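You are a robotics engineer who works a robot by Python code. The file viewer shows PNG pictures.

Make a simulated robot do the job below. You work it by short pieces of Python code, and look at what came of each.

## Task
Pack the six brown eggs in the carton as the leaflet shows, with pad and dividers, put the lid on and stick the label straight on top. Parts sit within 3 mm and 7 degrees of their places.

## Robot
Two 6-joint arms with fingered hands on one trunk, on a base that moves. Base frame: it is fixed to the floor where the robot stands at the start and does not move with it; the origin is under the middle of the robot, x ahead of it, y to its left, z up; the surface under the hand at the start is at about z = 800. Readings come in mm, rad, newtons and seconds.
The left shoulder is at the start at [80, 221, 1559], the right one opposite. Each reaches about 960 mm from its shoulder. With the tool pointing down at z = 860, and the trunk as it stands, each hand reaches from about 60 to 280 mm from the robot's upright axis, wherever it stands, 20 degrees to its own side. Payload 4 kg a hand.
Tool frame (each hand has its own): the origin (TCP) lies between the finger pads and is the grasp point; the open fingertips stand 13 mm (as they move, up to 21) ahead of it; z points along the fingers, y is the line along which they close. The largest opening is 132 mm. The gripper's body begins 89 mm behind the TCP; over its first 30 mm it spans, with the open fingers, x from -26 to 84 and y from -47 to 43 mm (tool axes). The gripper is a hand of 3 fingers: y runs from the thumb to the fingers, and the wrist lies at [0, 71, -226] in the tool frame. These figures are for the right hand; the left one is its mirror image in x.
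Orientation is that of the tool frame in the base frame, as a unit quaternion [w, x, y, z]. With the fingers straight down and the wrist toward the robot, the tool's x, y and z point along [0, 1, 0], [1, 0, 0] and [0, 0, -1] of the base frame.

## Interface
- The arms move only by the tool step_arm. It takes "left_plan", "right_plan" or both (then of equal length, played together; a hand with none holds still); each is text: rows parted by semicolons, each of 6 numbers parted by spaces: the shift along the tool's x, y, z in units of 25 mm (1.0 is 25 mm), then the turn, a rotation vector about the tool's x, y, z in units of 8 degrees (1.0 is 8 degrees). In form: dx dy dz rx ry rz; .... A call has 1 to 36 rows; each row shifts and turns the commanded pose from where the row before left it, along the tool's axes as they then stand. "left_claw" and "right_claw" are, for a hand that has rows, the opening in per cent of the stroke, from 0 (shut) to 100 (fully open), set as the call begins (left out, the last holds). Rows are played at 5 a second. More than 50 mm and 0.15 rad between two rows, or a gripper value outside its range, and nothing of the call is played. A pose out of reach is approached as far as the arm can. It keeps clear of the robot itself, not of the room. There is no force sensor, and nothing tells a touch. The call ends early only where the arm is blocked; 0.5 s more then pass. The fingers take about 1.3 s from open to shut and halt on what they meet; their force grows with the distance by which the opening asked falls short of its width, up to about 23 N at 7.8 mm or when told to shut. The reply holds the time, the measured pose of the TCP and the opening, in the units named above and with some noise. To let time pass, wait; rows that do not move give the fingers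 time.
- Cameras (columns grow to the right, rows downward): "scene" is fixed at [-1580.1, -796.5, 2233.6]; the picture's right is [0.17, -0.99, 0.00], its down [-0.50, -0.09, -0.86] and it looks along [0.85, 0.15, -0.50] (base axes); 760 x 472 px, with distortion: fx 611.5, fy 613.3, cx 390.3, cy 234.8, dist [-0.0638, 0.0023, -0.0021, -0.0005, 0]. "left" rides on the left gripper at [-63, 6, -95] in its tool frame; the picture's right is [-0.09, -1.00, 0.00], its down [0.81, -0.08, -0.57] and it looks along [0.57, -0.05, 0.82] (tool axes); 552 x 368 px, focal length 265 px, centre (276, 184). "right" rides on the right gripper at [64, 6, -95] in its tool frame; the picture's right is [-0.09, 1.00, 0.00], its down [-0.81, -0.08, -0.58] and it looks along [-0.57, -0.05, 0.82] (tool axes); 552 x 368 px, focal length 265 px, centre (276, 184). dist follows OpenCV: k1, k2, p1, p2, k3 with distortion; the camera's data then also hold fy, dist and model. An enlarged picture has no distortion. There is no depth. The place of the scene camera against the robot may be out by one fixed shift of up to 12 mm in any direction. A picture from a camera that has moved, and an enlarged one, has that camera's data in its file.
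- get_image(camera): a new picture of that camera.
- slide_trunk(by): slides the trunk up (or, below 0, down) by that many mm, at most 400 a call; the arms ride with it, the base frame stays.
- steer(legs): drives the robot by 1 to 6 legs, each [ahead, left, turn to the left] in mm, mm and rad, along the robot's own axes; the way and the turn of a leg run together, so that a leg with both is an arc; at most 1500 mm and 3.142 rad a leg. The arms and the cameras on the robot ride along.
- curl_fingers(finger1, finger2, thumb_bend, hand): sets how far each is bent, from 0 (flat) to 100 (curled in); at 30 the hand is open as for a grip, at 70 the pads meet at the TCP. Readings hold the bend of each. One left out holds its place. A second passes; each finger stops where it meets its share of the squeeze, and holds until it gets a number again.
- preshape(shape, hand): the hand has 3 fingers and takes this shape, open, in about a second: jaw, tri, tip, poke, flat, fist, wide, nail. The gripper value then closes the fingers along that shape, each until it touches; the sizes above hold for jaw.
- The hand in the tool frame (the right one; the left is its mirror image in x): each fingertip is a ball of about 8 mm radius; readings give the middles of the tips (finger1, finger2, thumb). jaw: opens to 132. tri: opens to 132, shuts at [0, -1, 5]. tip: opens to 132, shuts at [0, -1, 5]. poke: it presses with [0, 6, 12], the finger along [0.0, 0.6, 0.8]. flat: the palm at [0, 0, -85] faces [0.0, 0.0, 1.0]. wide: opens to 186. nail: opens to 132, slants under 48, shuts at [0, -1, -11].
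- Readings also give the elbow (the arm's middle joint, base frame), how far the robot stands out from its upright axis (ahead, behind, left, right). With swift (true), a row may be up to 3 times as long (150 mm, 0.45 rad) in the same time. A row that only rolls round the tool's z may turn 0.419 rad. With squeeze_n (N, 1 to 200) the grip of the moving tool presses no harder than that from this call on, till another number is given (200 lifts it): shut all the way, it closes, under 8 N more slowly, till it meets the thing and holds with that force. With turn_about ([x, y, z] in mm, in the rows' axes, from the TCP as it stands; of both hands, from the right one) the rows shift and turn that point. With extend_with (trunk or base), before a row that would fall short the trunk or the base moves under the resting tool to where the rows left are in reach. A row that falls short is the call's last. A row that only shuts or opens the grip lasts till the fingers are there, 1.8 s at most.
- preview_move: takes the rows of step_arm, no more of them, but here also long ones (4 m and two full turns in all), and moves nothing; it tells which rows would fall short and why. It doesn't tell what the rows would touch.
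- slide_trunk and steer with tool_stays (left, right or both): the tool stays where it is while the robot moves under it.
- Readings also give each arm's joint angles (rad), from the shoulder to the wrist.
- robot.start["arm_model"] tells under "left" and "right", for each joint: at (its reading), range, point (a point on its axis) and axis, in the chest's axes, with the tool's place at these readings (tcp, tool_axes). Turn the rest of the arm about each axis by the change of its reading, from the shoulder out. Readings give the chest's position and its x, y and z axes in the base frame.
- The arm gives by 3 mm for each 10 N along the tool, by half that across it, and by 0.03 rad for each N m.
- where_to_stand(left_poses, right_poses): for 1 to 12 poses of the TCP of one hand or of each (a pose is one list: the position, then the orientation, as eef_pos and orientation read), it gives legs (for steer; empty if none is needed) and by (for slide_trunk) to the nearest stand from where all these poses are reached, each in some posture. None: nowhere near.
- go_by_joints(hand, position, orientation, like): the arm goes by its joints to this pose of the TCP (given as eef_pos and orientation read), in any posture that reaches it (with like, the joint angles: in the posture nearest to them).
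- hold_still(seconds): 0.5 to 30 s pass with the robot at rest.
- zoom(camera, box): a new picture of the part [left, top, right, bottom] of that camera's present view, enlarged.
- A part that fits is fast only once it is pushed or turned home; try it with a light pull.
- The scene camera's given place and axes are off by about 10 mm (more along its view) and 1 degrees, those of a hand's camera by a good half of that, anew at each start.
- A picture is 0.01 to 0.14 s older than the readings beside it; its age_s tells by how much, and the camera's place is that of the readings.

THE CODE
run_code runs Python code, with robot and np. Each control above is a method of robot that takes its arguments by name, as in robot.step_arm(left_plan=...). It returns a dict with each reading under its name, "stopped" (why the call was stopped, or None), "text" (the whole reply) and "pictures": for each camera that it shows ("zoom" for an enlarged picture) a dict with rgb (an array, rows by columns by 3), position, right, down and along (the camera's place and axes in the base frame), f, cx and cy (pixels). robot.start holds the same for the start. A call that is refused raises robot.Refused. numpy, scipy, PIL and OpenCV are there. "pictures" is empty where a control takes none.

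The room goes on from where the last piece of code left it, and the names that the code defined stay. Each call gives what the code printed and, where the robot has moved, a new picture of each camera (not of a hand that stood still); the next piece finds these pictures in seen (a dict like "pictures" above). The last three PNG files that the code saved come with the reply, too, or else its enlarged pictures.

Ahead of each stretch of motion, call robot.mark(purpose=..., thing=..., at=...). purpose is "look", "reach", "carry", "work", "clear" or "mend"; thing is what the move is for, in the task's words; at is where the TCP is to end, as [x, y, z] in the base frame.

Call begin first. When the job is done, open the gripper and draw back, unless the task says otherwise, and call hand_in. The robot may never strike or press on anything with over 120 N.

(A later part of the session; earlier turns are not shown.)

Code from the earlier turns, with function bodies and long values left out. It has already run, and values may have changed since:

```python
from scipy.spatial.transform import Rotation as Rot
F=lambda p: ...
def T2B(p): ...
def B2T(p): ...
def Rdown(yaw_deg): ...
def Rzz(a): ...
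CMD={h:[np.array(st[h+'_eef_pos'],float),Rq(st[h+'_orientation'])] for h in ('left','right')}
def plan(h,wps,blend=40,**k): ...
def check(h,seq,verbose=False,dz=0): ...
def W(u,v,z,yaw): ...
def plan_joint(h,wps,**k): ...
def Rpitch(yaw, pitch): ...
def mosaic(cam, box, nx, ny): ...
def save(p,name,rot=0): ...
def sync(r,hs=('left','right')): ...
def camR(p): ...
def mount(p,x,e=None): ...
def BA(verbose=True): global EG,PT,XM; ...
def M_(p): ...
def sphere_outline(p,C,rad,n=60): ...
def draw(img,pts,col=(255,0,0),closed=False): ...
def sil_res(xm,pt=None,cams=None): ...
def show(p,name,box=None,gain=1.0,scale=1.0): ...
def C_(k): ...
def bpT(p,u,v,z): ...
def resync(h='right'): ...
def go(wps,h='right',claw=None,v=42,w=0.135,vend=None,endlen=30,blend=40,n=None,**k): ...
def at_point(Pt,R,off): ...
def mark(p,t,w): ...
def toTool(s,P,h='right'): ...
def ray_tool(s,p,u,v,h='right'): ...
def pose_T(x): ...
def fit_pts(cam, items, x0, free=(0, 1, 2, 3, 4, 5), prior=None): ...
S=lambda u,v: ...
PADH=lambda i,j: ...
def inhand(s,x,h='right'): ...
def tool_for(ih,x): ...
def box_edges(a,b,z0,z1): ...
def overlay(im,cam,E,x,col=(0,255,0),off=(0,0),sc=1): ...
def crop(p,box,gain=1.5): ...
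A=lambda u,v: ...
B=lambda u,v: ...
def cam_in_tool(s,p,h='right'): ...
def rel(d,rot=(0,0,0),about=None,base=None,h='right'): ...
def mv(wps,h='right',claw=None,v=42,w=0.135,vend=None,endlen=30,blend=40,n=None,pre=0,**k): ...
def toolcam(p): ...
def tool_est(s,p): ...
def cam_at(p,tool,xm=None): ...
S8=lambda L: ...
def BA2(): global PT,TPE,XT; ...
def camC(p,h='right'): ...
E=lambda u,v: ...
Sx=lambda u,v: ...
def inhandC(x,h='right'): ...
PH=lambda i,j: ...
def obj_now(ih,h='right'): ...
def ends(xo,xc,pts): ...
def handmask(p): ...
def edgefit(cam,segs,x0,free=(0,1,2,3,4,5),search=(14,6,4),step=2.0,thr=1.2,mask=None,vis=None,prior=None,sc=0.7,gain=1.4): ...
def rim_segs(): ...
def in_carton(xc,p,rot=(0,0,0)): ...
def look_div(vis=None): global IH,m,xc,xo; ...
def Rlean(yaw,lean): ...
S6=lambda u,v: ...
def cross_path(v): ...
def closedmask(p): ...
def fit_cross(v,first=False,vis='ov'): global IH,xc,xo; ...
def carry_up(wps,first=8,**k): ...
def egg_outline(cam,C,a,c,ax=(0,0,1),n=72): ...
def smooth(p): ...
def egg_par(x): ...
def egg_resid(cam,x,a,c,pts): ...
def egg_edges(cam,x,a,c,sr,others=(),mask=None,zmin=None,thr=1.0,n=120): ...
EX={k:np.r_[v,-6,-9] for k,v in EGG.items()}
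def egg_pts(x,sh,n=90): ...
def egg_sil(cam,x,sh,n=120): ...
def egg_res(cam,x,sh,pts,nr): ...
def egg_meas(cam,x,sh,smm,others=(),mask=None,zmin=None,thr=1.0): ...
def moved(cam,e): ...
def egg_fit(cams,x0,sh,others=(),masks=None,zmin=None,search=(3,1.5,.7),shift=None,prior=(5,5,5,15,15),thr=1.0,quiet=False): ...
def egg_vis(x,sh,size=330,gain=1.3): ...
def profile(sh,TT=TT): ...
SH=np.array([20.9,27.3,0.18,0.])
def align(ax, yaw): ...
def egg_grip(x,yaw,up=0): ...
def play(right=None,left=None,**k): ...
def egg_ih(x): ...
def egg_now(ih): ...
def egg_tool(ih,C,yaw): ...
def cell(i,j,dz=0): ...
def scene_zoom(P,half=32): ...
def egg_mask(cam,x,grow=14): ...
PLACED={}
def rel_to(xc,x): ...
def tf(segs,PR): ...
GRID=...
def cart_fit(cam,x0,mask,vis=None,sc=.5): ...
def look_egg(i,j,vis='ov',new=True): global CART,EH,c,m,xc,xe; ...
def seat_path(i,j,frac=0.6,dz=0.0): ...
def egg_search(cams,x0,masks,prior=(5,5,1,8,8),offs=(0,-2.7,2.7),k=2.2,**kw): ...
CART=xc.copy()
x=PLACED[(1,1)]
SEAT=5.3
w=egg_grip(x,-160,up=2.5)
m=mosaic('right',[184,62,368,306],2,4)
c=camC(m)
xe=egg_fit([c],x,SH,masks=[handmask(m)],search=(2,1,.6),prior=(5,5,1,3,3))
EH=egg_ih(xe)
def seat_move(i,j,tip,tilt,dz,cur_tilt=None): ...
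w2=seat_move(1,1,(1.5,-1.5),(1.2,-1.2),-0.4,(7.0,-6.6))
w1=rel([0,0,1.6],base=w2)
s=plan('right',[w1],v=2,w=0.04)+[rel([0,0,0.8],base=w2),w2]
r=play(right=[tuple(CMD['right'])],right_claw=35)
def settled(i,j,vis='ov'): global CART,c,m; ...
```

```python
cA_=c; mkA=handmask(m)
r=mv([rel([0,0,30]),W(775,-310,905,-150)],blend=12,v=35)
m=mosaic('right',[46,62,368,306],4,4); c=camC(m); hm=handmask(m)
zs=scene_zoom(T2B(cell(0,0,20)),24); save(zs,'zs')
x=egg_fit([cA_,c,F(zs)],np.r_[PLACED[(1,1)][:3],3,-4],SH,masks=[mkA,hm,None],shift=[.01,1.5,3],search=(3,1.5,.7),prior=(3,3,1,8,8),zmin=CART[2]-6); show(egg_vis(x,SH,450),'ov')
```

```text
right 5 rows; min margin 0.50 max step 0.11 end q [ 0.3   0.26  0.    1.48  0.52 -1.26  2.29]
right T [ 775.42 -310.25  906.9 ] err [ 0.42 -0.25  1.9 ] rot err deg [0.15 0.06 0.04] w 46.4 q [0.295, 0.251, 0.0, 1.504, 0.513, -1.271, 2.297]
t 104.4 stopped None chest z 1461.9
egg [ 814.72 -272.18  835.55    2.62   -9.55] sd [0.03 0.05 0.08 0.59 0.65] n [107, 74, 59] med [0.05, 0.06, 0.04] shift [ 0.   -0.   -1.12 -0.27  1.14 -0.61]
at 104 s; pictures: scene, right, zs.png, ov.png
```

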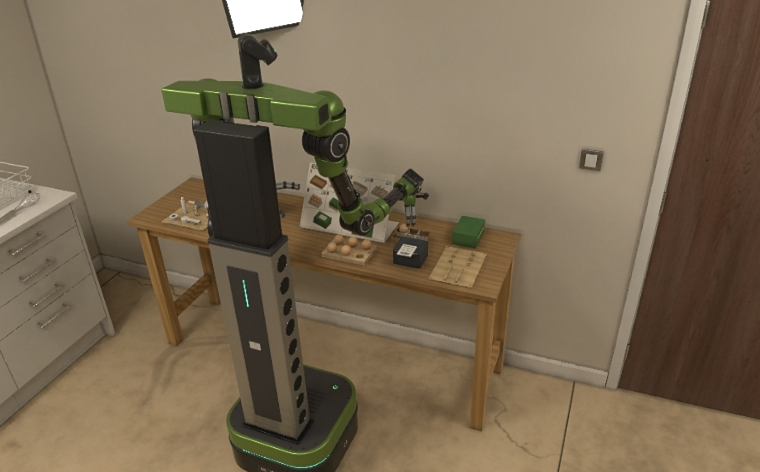

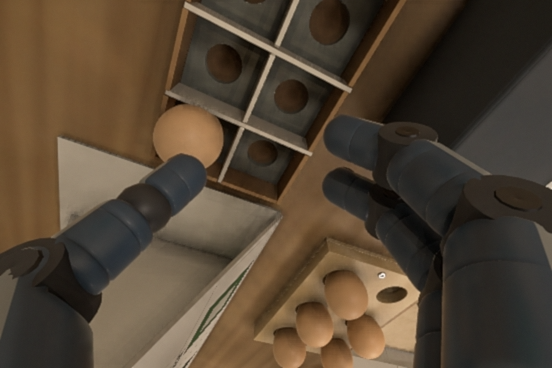

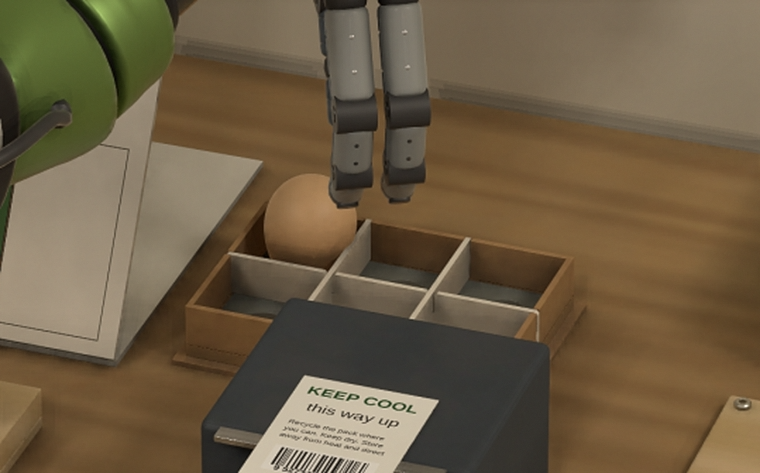

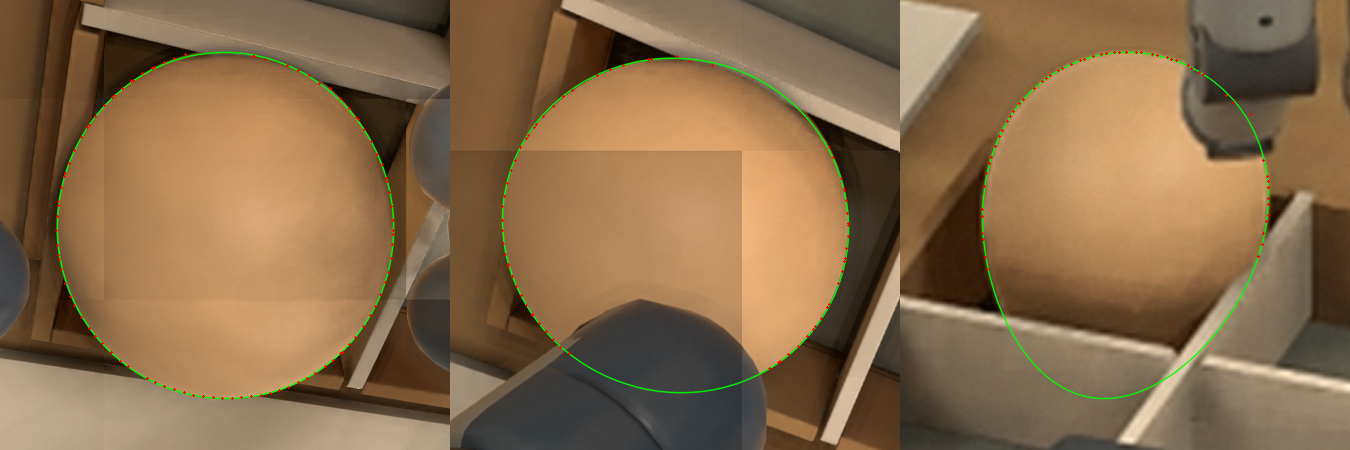

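```python
PLACED[(1,1)]=x
EOFF=np.array([0,0.65,10.6])
def pick_pose(x,yaw,keep=(0,0),up=0):
    y=np.array(x,float).copy(); y[3:]-=keep; return egg_grip(y,yaw,up)
def to_egg(k,yaw,keep,via):
    global xe,m,c
    xe=np.r_[EX[k][:3]+[2.0,-0.6,0.3],-5.4,-5.0]
    mark('reach','egg',pick_pose(xe,yaw,keep))
    r=mv(via+[pick_pose(xe,yaw,keep,50),pick_pose(xe,yaw,keep)],claw=42,blend=22,vend=10,endlen=12)
    m=mosaic('right',[184,62,368,306],2,4); c=camC(m)
    xe=egg_fit([c],xe,SH,masks=[handmask(m)],search=(4,2,1,.6),prior=(5,5,.7,1,1),zmin=826); show(egg_vis(xe,SH,450),'ov')
    print('in hand',egg_ih(xe)[0]-EOFF)
to_egg('fr',-135,(-3.3,-3.3),[W(700,-260,915,-142)])
```

```text
right 10 rows; min margin 0.63 max step 0.12 end q [ 0.06 -0.18  0.    1.82  0.58 -1.16  2.19]
right T [ 628.13 -170.2   851.5 ] err [-0.35 -0.16  1.22] rot err deg [ 0.07  0.01 -0.06] w 55.1 q [0.058, -0.188, 0.0, 1.836, 0.578, -1.161, 2.201]
t 106.7 stopped None chest z 1462.2
egg [ 628.11 -170.43  837.54   -5.18   -3.05] sd [0.04 0.06 0.1  0.51 0.66] n [100] med [0.04] shift [-0.  0.]
in hand [-0.05  0.48  2.1 ]
at 107 s; pictures: scene, right, ov.png
```

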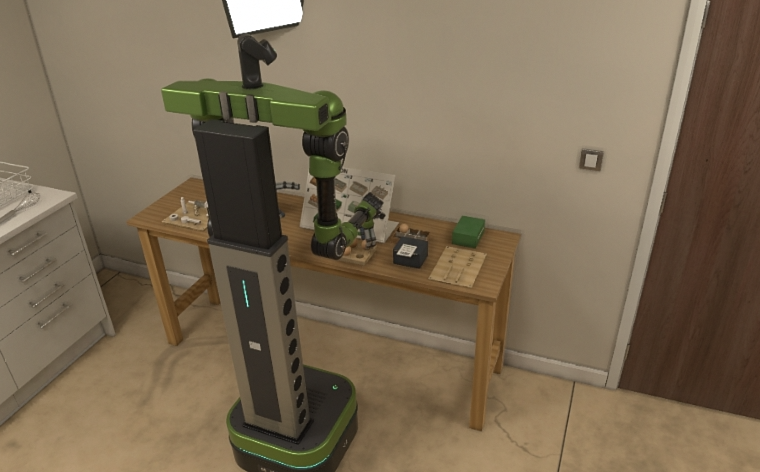

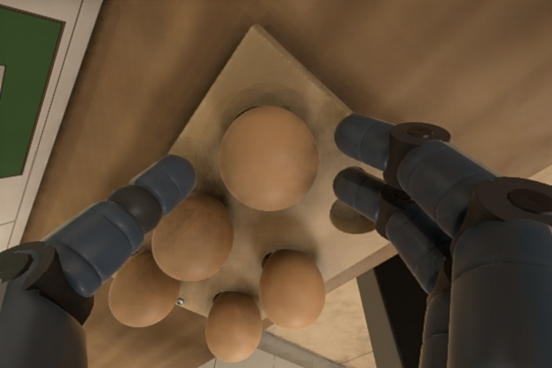

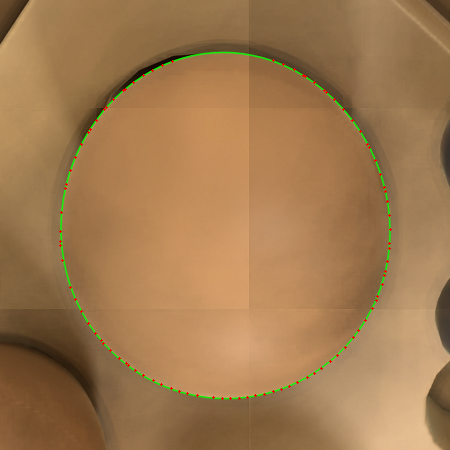

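```python
def egg_tool2(ih,C,yaw,tilt=(0,0)):
    R=Rdown(yaw);ax=R@ih[1];t=egg_par(np.r_[0,0,0,tilt])[1];t/=np.linalg.norm(t);v=np.cross(ax,t);s_=np.linalg.norm(v);R=Rot.from_rotvec(v/max(s_,1e-9)*np.arcsin(s_)).as_matrix()@R
    return (T2B(C)-R@ih[0],R)
def grip_and_carry(i,j,yaw,tilt,via,side=(0,0),look=True):
    global EH,xe
    d=B2T(CMD['right'][1]@(egg_ih(xe)[0]-EOFF))
    r=play(right=[rel(d)],right_claw=0,squeeze_n=6,quiet=True); print(r['right_gripper_width'],r['right_fingertips'])
    assert 28<r['right_gripper_width']<38
    EH=egg_ih(xe); off=np.r_[np.array(tilt)*0.55,0]
    mark('carry','egg',egg_tool2(EH,cell(i,j,SEAT),yaw,tilt))
    y0=np.degrees(np.arctan2(*B2T(CMD['right'][1][:,1])[1::-1]))
    wps=[rel([0,0,via[0]])]+[egg_tool2(EH,p,y0+(yaw-y0)*(n+1)/(len(via)-1),tilt) for n,p in enumerate(via[1:])]+[egg_tool2(EH,cell(i,j,62)+np.r_[side,0],yaw,tilt),egg_tool2(EH,cell(i,j,38)+off*.3,yaw,tilt),egg_tool2(EH,cell(i,j,SEAT+14)+off*.6,yaw,tilt)]
    s=carry_up(wps,first=8,blend=16,v=36,vend=9,endlen=15); check('right',s)
    r=play(right=s)
    if look: look_egg(i,j)
grip_and_carry(1,0,-135,(-3.3,-3.3),[60,[700,-270,912]],side=(-5,-3))
```

```text
40.2 [[12.1, 28.0, 4.5], [-12.3, 28.2, 5.2], [0.4, -28.9, 3.8]]
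Traceback (most recent call last):
  File "code92", line 17, in <module>
    grip_and_carry(1,0,-135,(-3.3,-3.3),[60,[700,-270,912]],side=(-5,-3))
    ~~~~~~~~~~~~~~^^^^^^^^^^^^^^^^^^^^^^^^^^^^^^^^^^^^^^^^^^^^^^^^^^^^^^^
  File "code92", line 9, in grip_and_carry
    assert 28<r['right_gripper_width']<38
           ^^^^^^^^^^^^^^^^^^^^^^^^^^^^^^
AssertionError
at 108 s; pictures: scene, right
```

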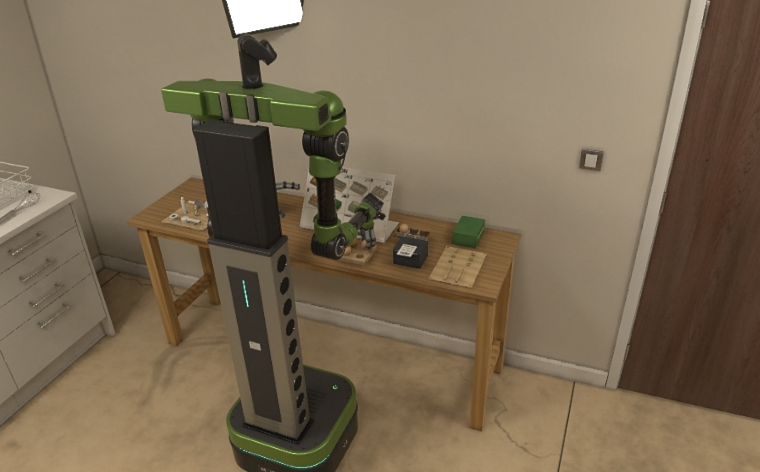

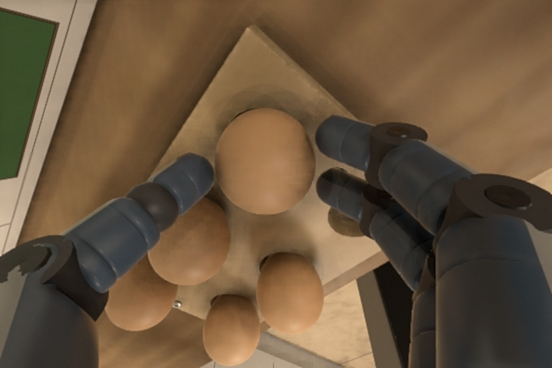

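```python
def grip_and_carry(i,j,yaw,tilt,via,side=(0,0),look=True):
    global EH,xe
    d=B2T(CMD['right'][1]@(egg_ih(xe)[0]-EOFF))
    if np.linalg.norm(d)>0.9: play(right=[rel(d)],right_claw=0,squeeze_n=6,quiet=True)
    r=play(right=[tuple(CMD['right'])],right_claw=0,squeeze_n=6,quiet=True); print(r['right_gripper_width'],r['right_fingertips'])
    assert 28<r['right_gripper_width']<36.5
    EH=egg_ih(xe); off=np.r_[np.array(tilt)*0.55,0]
    mark('carry','egg',egg_tool2(EH,cell(i,j,SEAT),yaw,tilt))
    y0=np.degrees(np.arctan2(*B2T(CMD['right'][1][:,1])[1::-1]))
    wps=[rel([0,0,via[0]])]+[egg_tool2(EH,p,y0+(yaw-y0)*(n+1)/(len(via)-1),tilt) for n,p in enumerate(via[1:])]+[egg_tool2(EH,cell(i,j,62)+np.r_[side,0],yaw,tilt),egg_tool2(EH,cell(i,j,38)+off*.3,yaw,tilt),egg_tool2(EH,cell(i,j,SEAT+14)+off*.6,yaw,tilt)]
    s=carry_up(wps,first=8,blend=16,v=36,vend=9,endlen=15); check('right',s)
    r=play(right=s)
    if look: look_egg(i,j)
grip_and_carry(1,0,-135,(-3.3,-3.3),[60,[700,-270,912]],side=(-5,-3))
```

```text
35.0 [[12.4, 22.9, 5.2], [-11.1, 24.9, 4.6], [-0.3, -25.9, 4.2]]
right 15 rows; min margin 0.53 max step 0.15 end q [ 0.32  0.43  0.    1.09  0.69 -1.25  1.91]
right T [ 810.17 -319.16  861.1 ] err [-0.43 -1.2   0.83] rot err deg [ 0.01 -0.   -0.32] w 32.5 q [0.326, 0.41, 0.0, 1.136, 0.681, -1.264, 1.927]
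t 112.4 stopped None chest z 1461.3
egg [ 810.26 -318.05  849.23   -4.38   -5.53] sd [0.06 0.08 0.12 0.64 0.55] n [99] med [0.03] shift [0. 0.]
edgefit [ 787.03 -315.63  830.19    0.01    0.03   -0.05] n 283 of 1038 med px 0.36
egg - seat [-0.97 -2.4  13.73]
at 112 s; pictures: scene, right, ov.png
```

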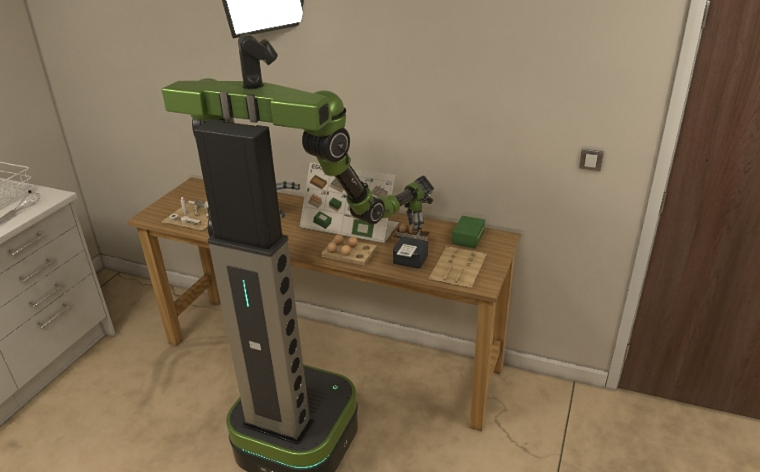

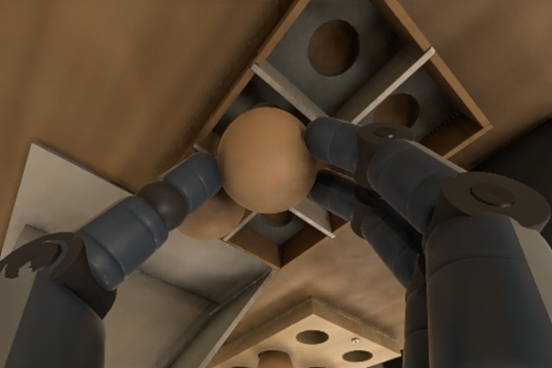

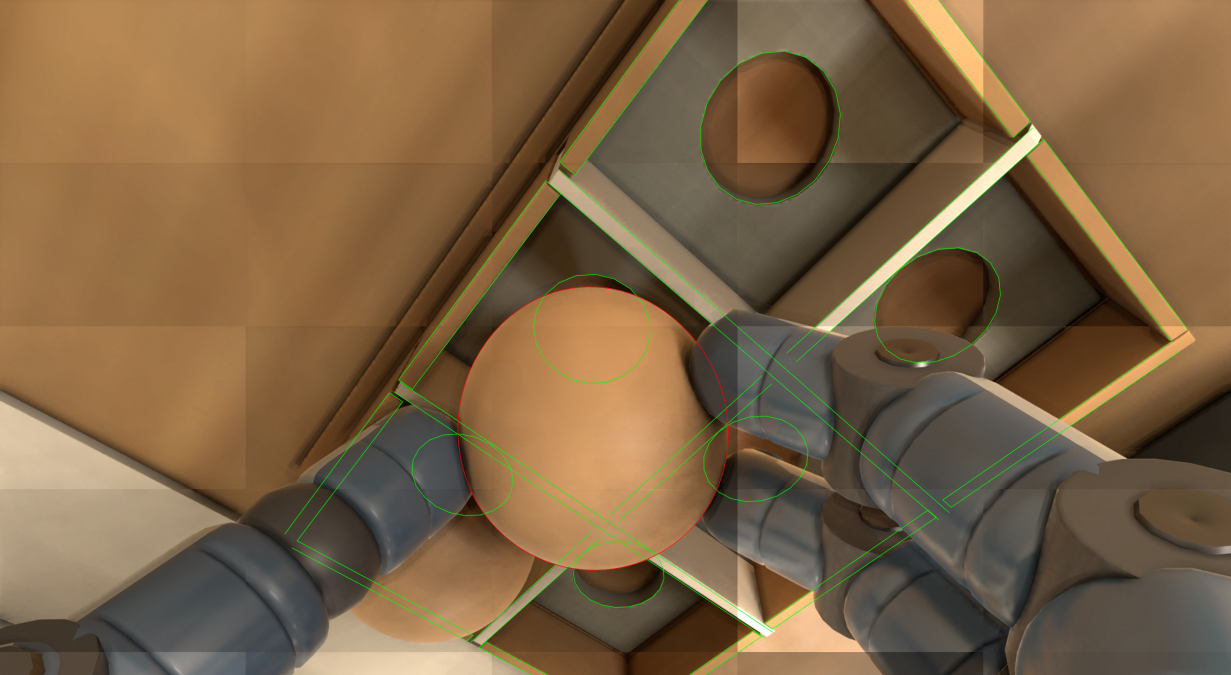

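```python
import inspect
w2=seat_move(1,0,(-1.2,-1.2),(-3.3,-3.3),+0.3)
print(B2T(w2[0]-CMD['right'][0]))
mark('carry','egg',w2)
w1=rel([0,0,7],base=w2)
s=plan('right',[w1,w2],v=5,vend=3,endlen=4,blend=2); check('right',s); print(len(s))
r=play(right=s,quiet=True)
mark('clear','egg',CMD['right'][0])
r=play(right=[tuple(CMD['right'])],right_claw=35,quiet=True); print(r['right_gripper_width'])
settled(1,0)
```

```text
[ -1.81  -0.16 -13.45]
right 5 rows; min margin 0.76 max step 0.04 end q [ 0.31  0.43  0.    1.06  0.64 -1.22  1.91]
5
45.5
egg [ 808.17 -318.56  834.74   -2.96   -4.6 ] sd [0.05 0.06 0.1  0.63 0.59] n [115] med [0.05] shift [0. 0.]
edgefit [ 786.15 -315.78  829.33   -0.29    0.04   -0.03] n 254 of 1038 med px 0.29
settled - seat [-2.18 -2.77  0.1 ] tilt [-2.96 -4.6 ] tip [-0.58 -0.27]
at 115 s; pictures: scene, right, ov.png
```

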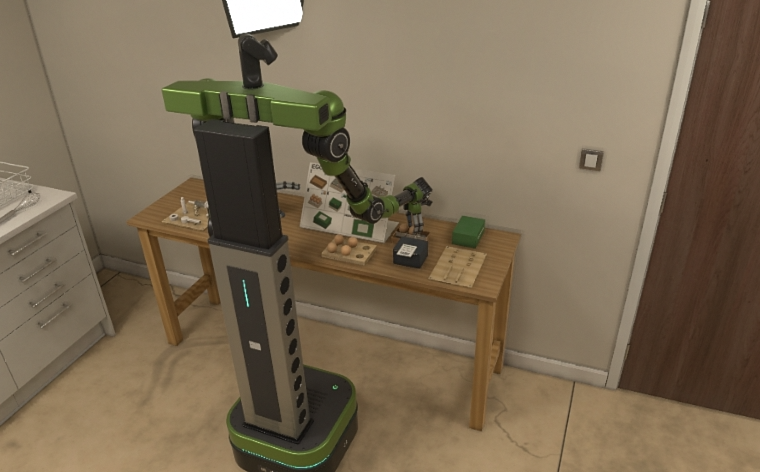

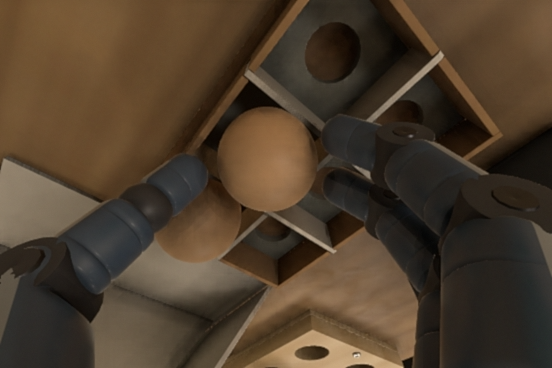

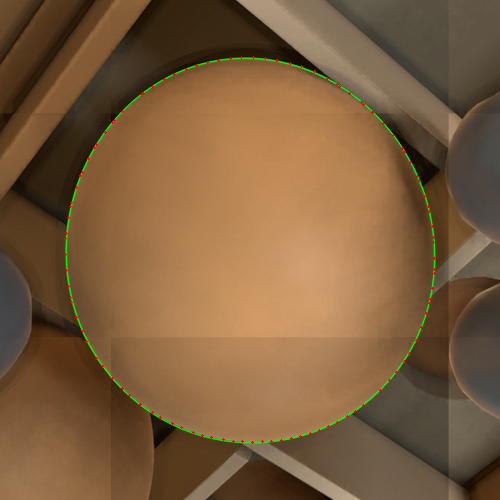

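```python
for k in ['fm','nm','fl','nl']: EX[k]=EX[k]+np.array([-0.5,0,-1.3,0,0])
xe0=np.r_[EX['nm'][:3]+[2.0,-0.6,0.3],-5.4,-5.0]
via=[rel([0,0,50]),W(700,-260,915,-138)]
s=plan('right',via+[pick_pose(xe0,-135,(-3.3,-3.3),50),pick_pose(xe0,-135,(-3.3,-3.3))],blend=22,vend=10,endlen=12,v=42,w=.135); check('right',s)
for P,R in s: print(B2T(P))
to_egg('nm',-135,(-3.3,-3.3),via)
```

```text
right 14 rows; min margin 0.47 max step 0.20 end q [-0.19 -0.36  0.    1.96  0.46 -1.    2.41]
[ 808.8  -318.12  863.11]
[ 802.37 -314.69  893.74]
[ 768.02 -296.34  903.63]
[ 732.47 -277.34  909.57]
[ 698.06 -256.17  913.83]
[ 669.3  -227.48  911.49]
[ 641.42 -197.95  908.31]
[ 613.53 -168.42  905.13]
[ 585.65 -138.88  901.94]
[ 560.2  -111.65  894.95]
[ 555.87 -105.62  873.37]
[ 556.35 -105.23  860.12]
[ 556.64 -105.    852.37]
[ 556.78 -104.88  848.49]
right 14 rows; min margin 0.47 max step 0.20 end q [-0.19 -0.36  0.    1.96  0.46 -1.    2.41]
right T [ 555.29 -104.91  851.  ] err [-1.49 -0.03  2.51] rot err deg [ 0.07  0.01 -0.22] w 55.0 q [-0.194, -0.37, 0.0, 1.979, 0.457, -1.002, 2.428]
t 118.2 stopped None chest z 1460.9
egg [ 559.14 -104.91  837.01   -5.38   -3.49] sd [0.04 0.06 0.09 0.52 0.77] n [101] med [0.03] shift [0. 0.]
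in hand [ 1.63 -1.76  0.96]
at 118 s; pictures: scene, right, ov.png
```

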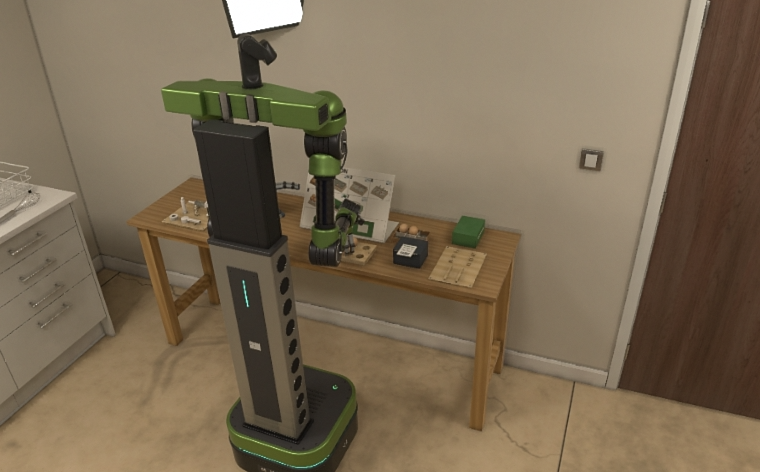

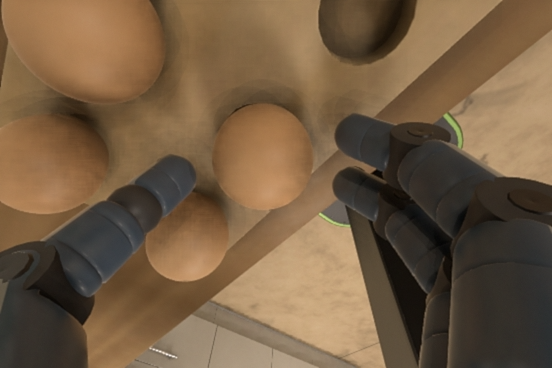

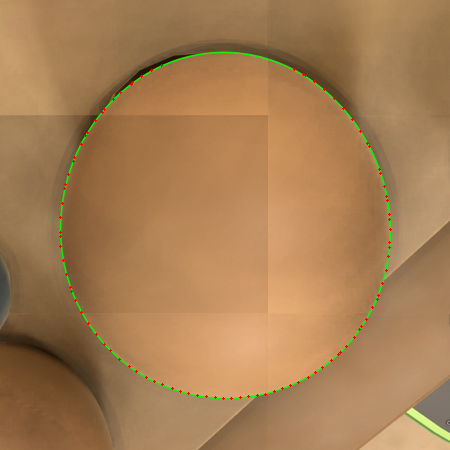

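```python
grip_and_carry(1,-1,-135,(-3.3,-3.3),[60,[700,-270,912]],side=(-5,-3))
```

```text
35.1 [[12.7, 24.4, 4.9], [-12.1, 25.3, 5.0], [0.5, -24.5, 2.5]]
right 18 rows; min margin 0.46 max step 0.15 end q [ 0.4   0.49  0.    1.    0.7  -1.27  1.82]
right T [ 809.01 -366.02  858.8 ] err [-0.69 -0.91 -0.44] rot err deg [ 0.23 -0.15  0.01] w 34.0 q [0.407, 0.464, 0.0, 1.051, 0.698, -1.292, 1.834]
t 123.9 stopped None chest z 1460.6
egg [ 809.78 -366.13  849.19   -2.37   -4.5 ] sd [0.05 0.07 0.11 0.65 0.55] n [101] med [0.03] shift [-0. -0.]
edgefit [ 786.34 -316.1   829.51    0.03    0.11   -0.23] n 199 of 1038 med px 0.33
egg - seat [-0.57 -1.54 14.38]
at 124 s; pictures: scene, right, ov.png
```

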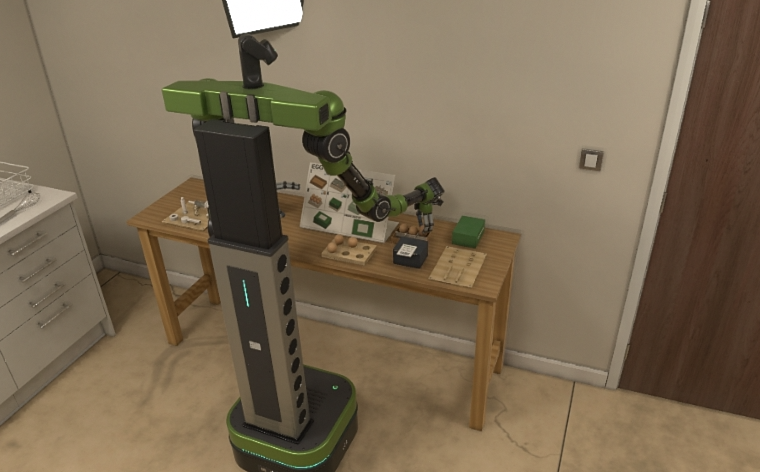

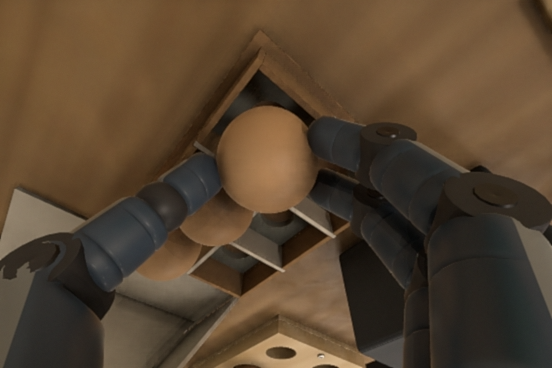

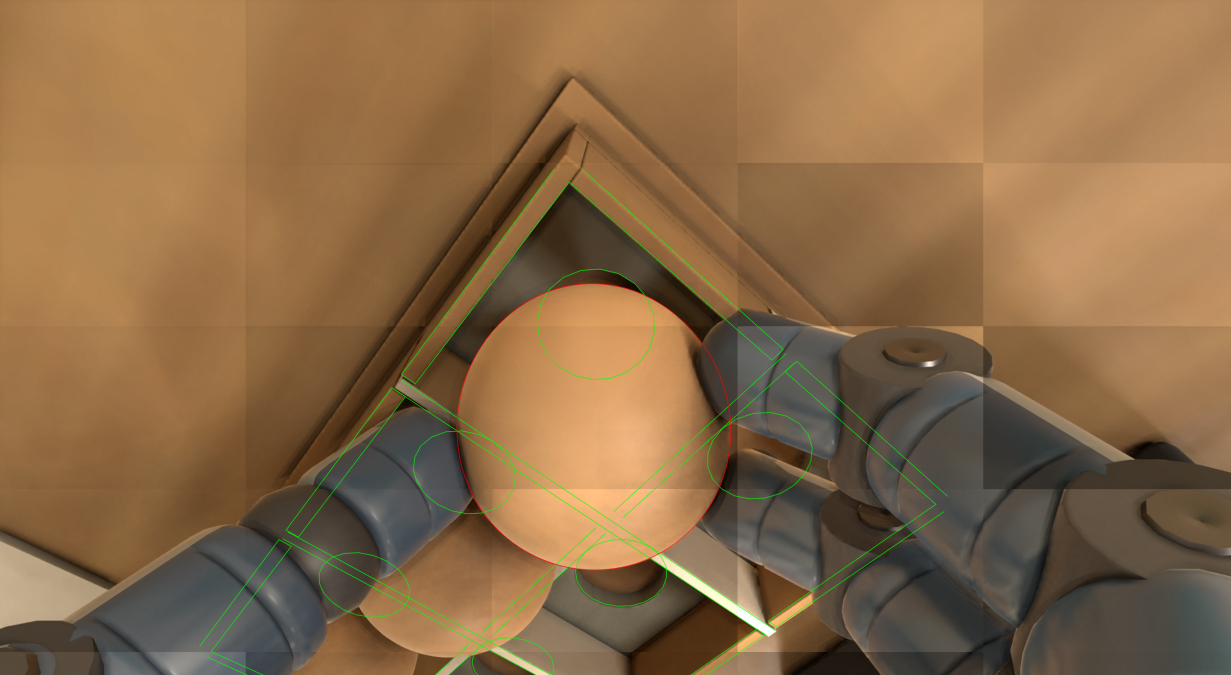

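```python
def put_egg(i,j,tip=(-0.7,-0.7),tilt=(-3.0,-3.3),dz=0.2,claw=35):
    w2=seat_move(i,j,tip,tilt,dz); print(B2T(w2[0]-CMD['right'][0]))
    mark('carry','egg',w2)
    w1=rel([0,0,7],base=w2)
    s=plan('right',[w1,w2],v=5,vend=3,endlen=4,blend=2); check('right',s)
    r=play(right=s,quiet=True)
    mark('clear','egg',CMD['right'][0])
    r=play(right=[tuple(CMD['right'])],right_claw=claw,quiet=True); print(r['right_gripper_width'])
    settled(i,j)
put_egg(1,-1)
```

```text
[ -1.87  -0.74 -14.2 ]
right 6 rows; min margin 0.74 max step 0.05 end q [ 0.4   0.48  0.    0.98  0.69 -1.23  1.79]
45.5
egg [ 807.58 -368.21  835.58   -4.33   -4.64] sd [0.05 0.06 0.1  0.62 0.59] n [114] med [0.05] shift [ 0. -0.]
edgefit [ 786.29 -317.75  829.91   -0.2    -0.14   -0.39] n 223 of 1038 med px 0.36
settled - seat [-2.58 -1.89  0.37] tilt [-4.33 -4.64] tip [-0.24  0.62]
at 127 s; pictures: scene, right, ov.png
```

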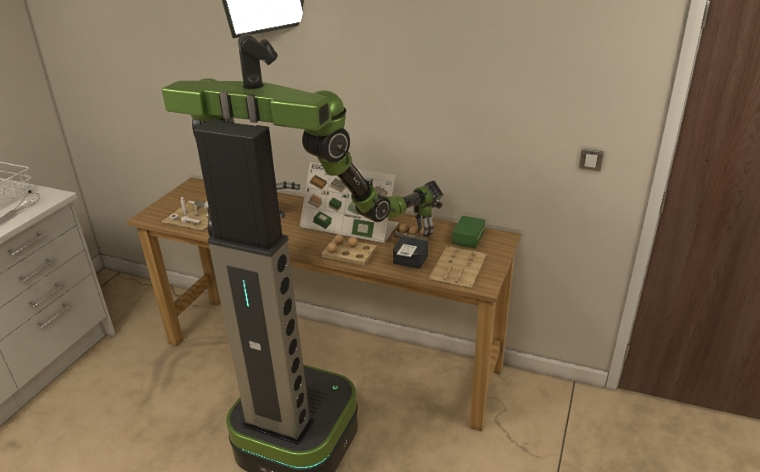

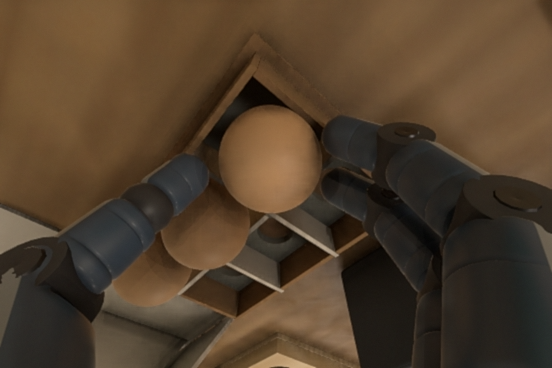

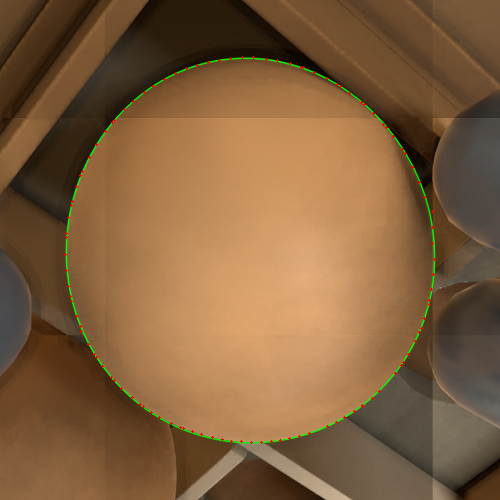

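```python
EX['fm'][:3]+=[1.0,0,-0.3]
via=[rel([0,0,52]),W(710,-270,915,-138)]
to_egg('fm',-135,(-3.3,-1.5),via)
```

```text
right 14 rows; min margin 0.58 max step 0.19 end q [-0.12 -0.17  0.    1.8   0.53 -1.05  2.36]
right T [ 627.99 -103.72  849.9 ] err [-0.22  0.92  1.82] rot err deg [ 0.19  0.03 -0.11] w 55.1 q [-0.129, -0.183, 0.0, 1.819, 0.522, -1.051, 2.374]
t 129.7 stopped None chest z 1461.5
egg [ 628.21 -105.38  837.49   -5.43   -3.16] sd [0.04 0.06 0.09 0.48 0.76] n [99] med [0.03] shift [-0. -0.]
in hand [ 0.71  0.6  -0.08]
at 130 s; pictures: scene, right, ov.png
```

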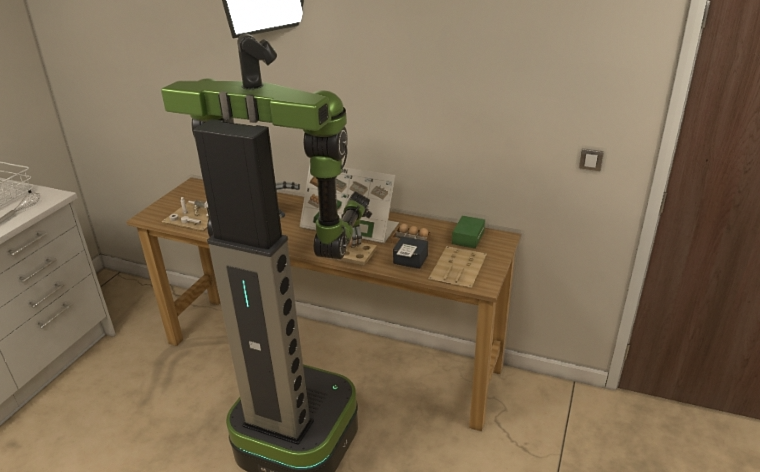

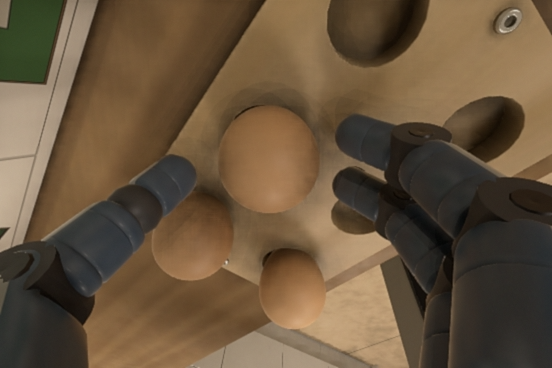

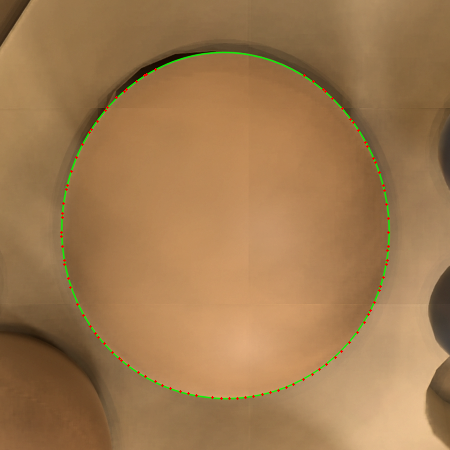

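```python
grip_and_carry(-1,1,-140,(-3.3,-3.3),[60,[690,-262,912]],side=(-6,-6))
```

```text
34.2 [[12.2, 24.2, 4.8], [-11.7, 24.8, 5.4], [0.9, -26.4, 4.0]]
right 15 rows; min margin 0.58 max step 0.13 end q [ 0.27  0.25  0.    1.36  0.66 -1.24  2.09]
right T [ 761.45 -269.82  859.4 ] err [-0.37  0.77 -0.41] rot err deg [-0.04 -0.01  0.19] w 32.8 q [0.269, 0.223, 0.0, 1.4, 0.654, -1.253, 2.1]
t 135.7 stopped None chest z 1460.5
egg [ 761.59 -269.82  848.35   -2.2    -4.03] sd [0.04 0.08 0.1  0.54 0.5 ] n [101] med [0.03] shift [0. 0.]
edgefit [ 786.53 -316.9   830.27    0.02   -0.57   -0.31] n 163 of 1038 med px 0.35
egg - seat [-1.   -1.45 12.78]
at 136 s; pictures: scene, right, ov.png
```

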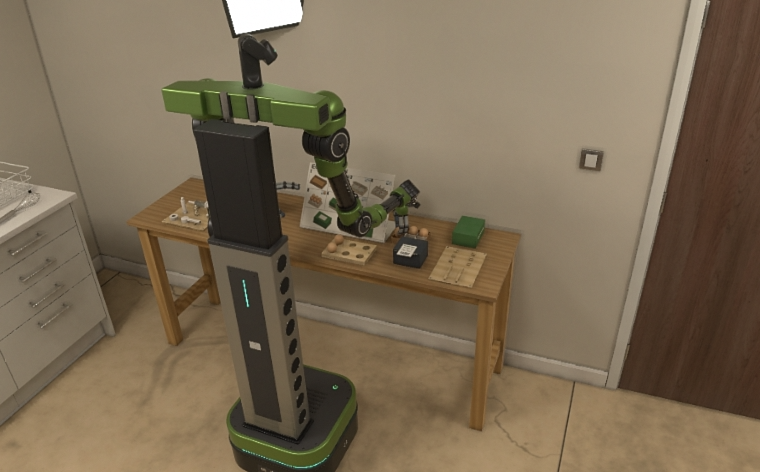

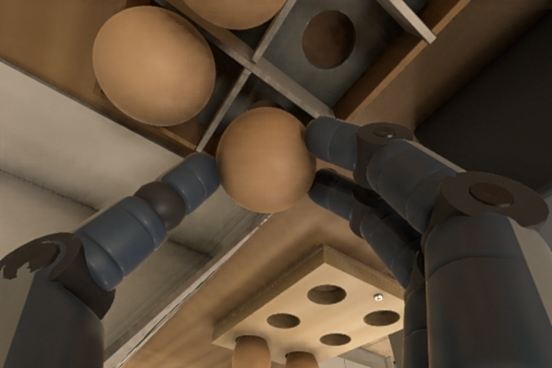

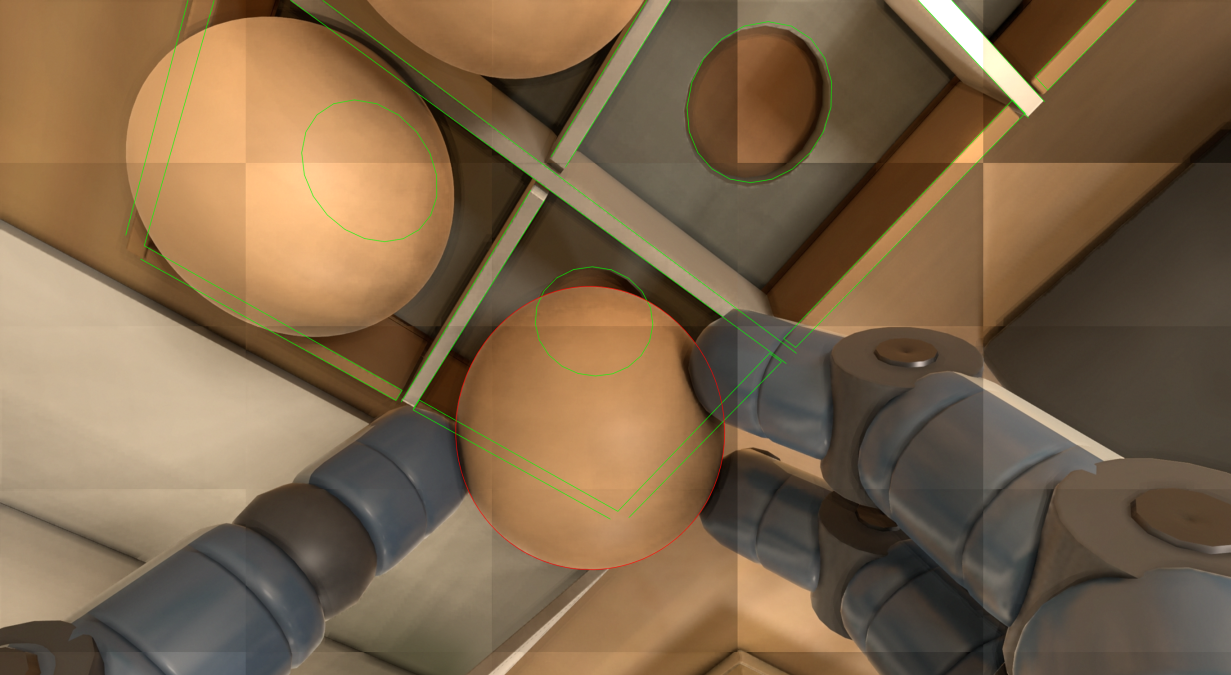

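```python
hm=handmask(m)
x1=egg_search([c],np.r_[cell(1,1,SEAT),0,0],[hm|egg_mask(c,xe)],prior=(5,5,1,8,8))
print('egg1 - seat',x1[:3]-cell(1,1,SEAT),x1[3:]); save(egg_vis(x1,SH,450),'e1') if False else show(egg_vis(x1,SH,450),'e1')
put_egg(-1,1,dz=0.0)
```

```text
egg [ 814.66 -272.09  834.82    3.32   -6.57] sd [0.03 0.05 0.09 0.7  0.81] n [118] med [0.04] shift [ 0. -0.]
egg1 - seat [ 3.68 -3.47 -0.74] [ 3.32 -6.57]
[ -1.49  -0.89 -12.77]
right 5 rows; min margin 0.77 max step 0.03 end q [ 0.27  0.23  0.    1.35  0.66 -1.21  2.06]
46.3
egg [ 766.24 -270.25  835.62   14.26   -7.6 ] sd [0.04 0.07 0.1  0.97 1.04] n [113] med [0.05] shift [-0.  0.]
edgefit [ 785.02 -316.84  832.07   -0.15    0.1    -0.47] n 94 of 1038 med px 0.21
settled - seat [ 5.02 -2.   -1.75] tilt [14.26 -7.6 ] tip [-2.86  2.14]
at 139 s; pictures: scene, right, e1.png, ov.png
```

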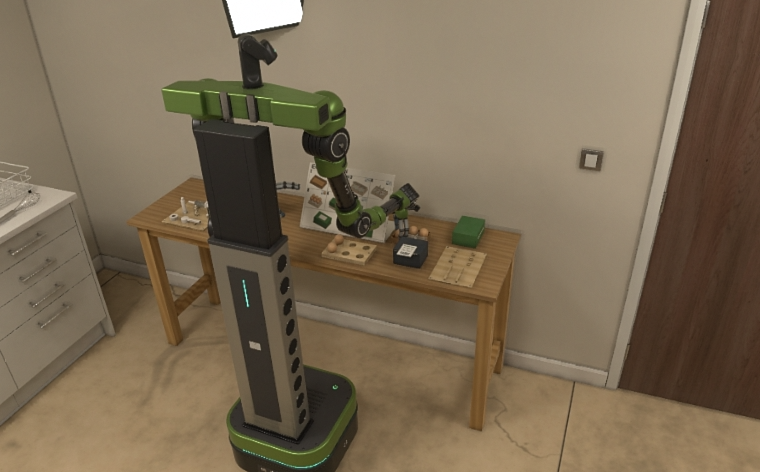

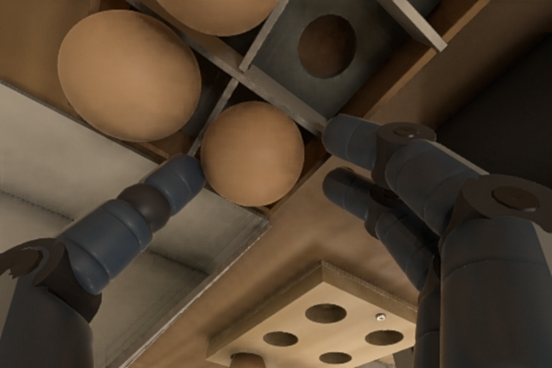

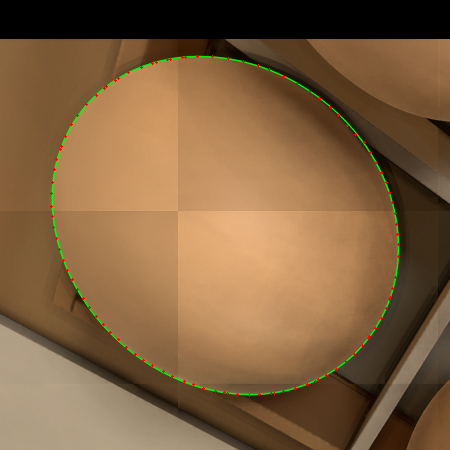

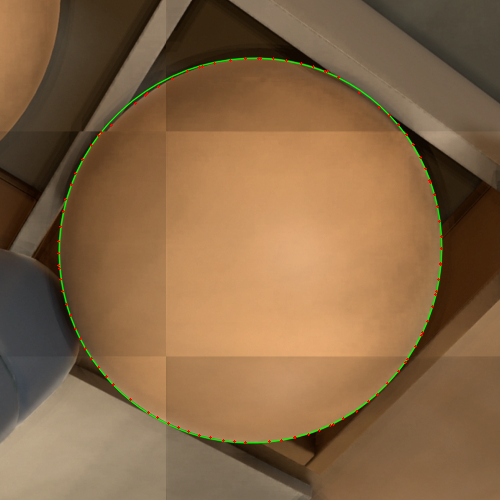

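```python
CART=np.array([786.5,-316.9,829.9,0,0,-0.33])
m=mosaic('right',[46,0,506,306],5,5); c=camC(m); hm=handmask(m)
for t in [(3,-3),(6,-4),(9,-4),(12,-7)]:
    for z in (834.5,835.5):
        x=egg_fit([c],np.r_[766,-270.3,z,t],SH,masks=[hm],search=(1.5,1,.6),prior=(5,5,.3,3,3),thr=0.6)
im=crop(m,(0,0,3000,1500),1.5); overlay(im,c,GRID,CART); draw(im,egg_sil(c,x,SH)[0],(255,0,0),True); show(im,'ov',scale=.6)
print(SH)
```

```text
egg [ 766.4  -270.38  835.65    9.75   -6.33] sd [0.04 0.06 0.1  0.78 0.95] n [114] med [0.04] shift [ 0. -0.]
egg [ 766.4  -270.38  835.65    9.85   -6.37] sd [0.03 0.06 0.09 0.8  0.93] n [114] med [0.04] shift [ 0. -0.]
egg [ 766.39 -270.37  835.63    9.7    -6.23] sd [0.03 0.06 0.09 0.79 0.92] n [114] med [0.04] shift [ 0. -0.]
egg [ 766.4  -270.37  835.65    9.7    -6.2 ] sd [0.04 0.06 0.09 0.77 0.92] n [112] med [0.04] shift [ 0. -0.]
egg [ 766.4  -270.38  835.66    9.84   -6.49] sd [0.04 0.06 0.1  0.77 0.94] n [116] med [0.04] shift [ 0. -0.]
egg [ 766.4  -270.38  835.65    9.82   -6.24] sd [0.03 0.06 0.09 0.76 0.9 ] n [113] med [0.04] shift [ 0. -0.]
egg [ 766.4  -270.39  835.67   10.03   -6.42] sd [0.03 0.06 0.09 0.79 0.9 ] n [115] med [0.04] shift [ 0. -0.]
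egg [ 766.4  -270.38  835.67   10.02   -6.67] sd [0.03 0.05 0.09 0.84 0.93] n [115] med [0.04] shift [ 0. -0.]
[20.9  27.3   0.18  0.  ]
at 139 s; pictures: ov.png
```

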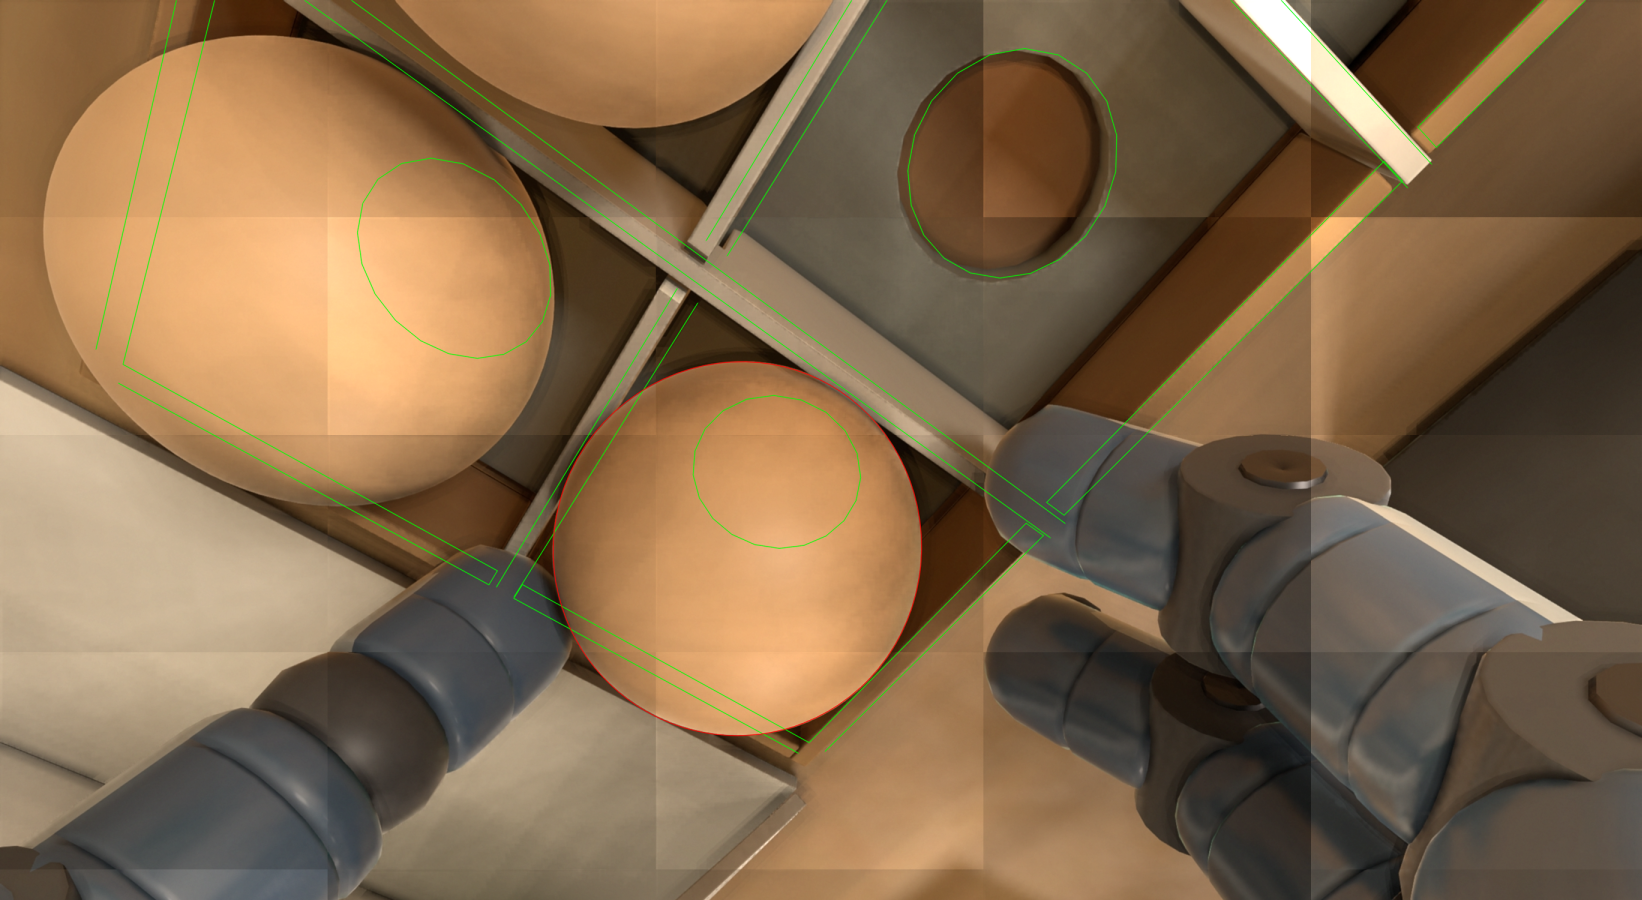

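```python
x4=x.copy()
x1=egg_search([c],np.r_[814.7,-272,835,3,-6],[hm|egg_mask(c,x4)],prior=(5,5,1,8,8),offs=(0,))
mk=hm|egg_mask(c,x4)|egg_mask(c,x1)|egg_mask(c,PLACED[(1,0)],25)
for du in (0.8,1.5,2.2):
    xc=cart_fit(c,CART+[du,0,0,0,0,0],mk)
im=crop(m,(0,0,3000,1500),1.5); overlay(im,c,GRID,xc); show(im,'ov',scale=.6)
```

```text
egg [ 815.67 -271.7   836.09    3.89   -6.37] sd [0.03 0.06 0.08 0.59 0.67] n [115] med [0.04] shift [ 0. -0.]
edgefit [ 787.76 -316.95  831.98    0.01    0.04   -0.61] n 128 of 1038 med px 0.40
edgefit [ 786.86 -315.81  830.32    0.25   -0.04   -0.72] n 93 of 1038 med px 0.27
edgefit [ 787.76 -316.95  831.99   -0.      0.01   -0.6 ] n 120 of 1038 med px 0.33
at 139 s; pictures: ov.png
```

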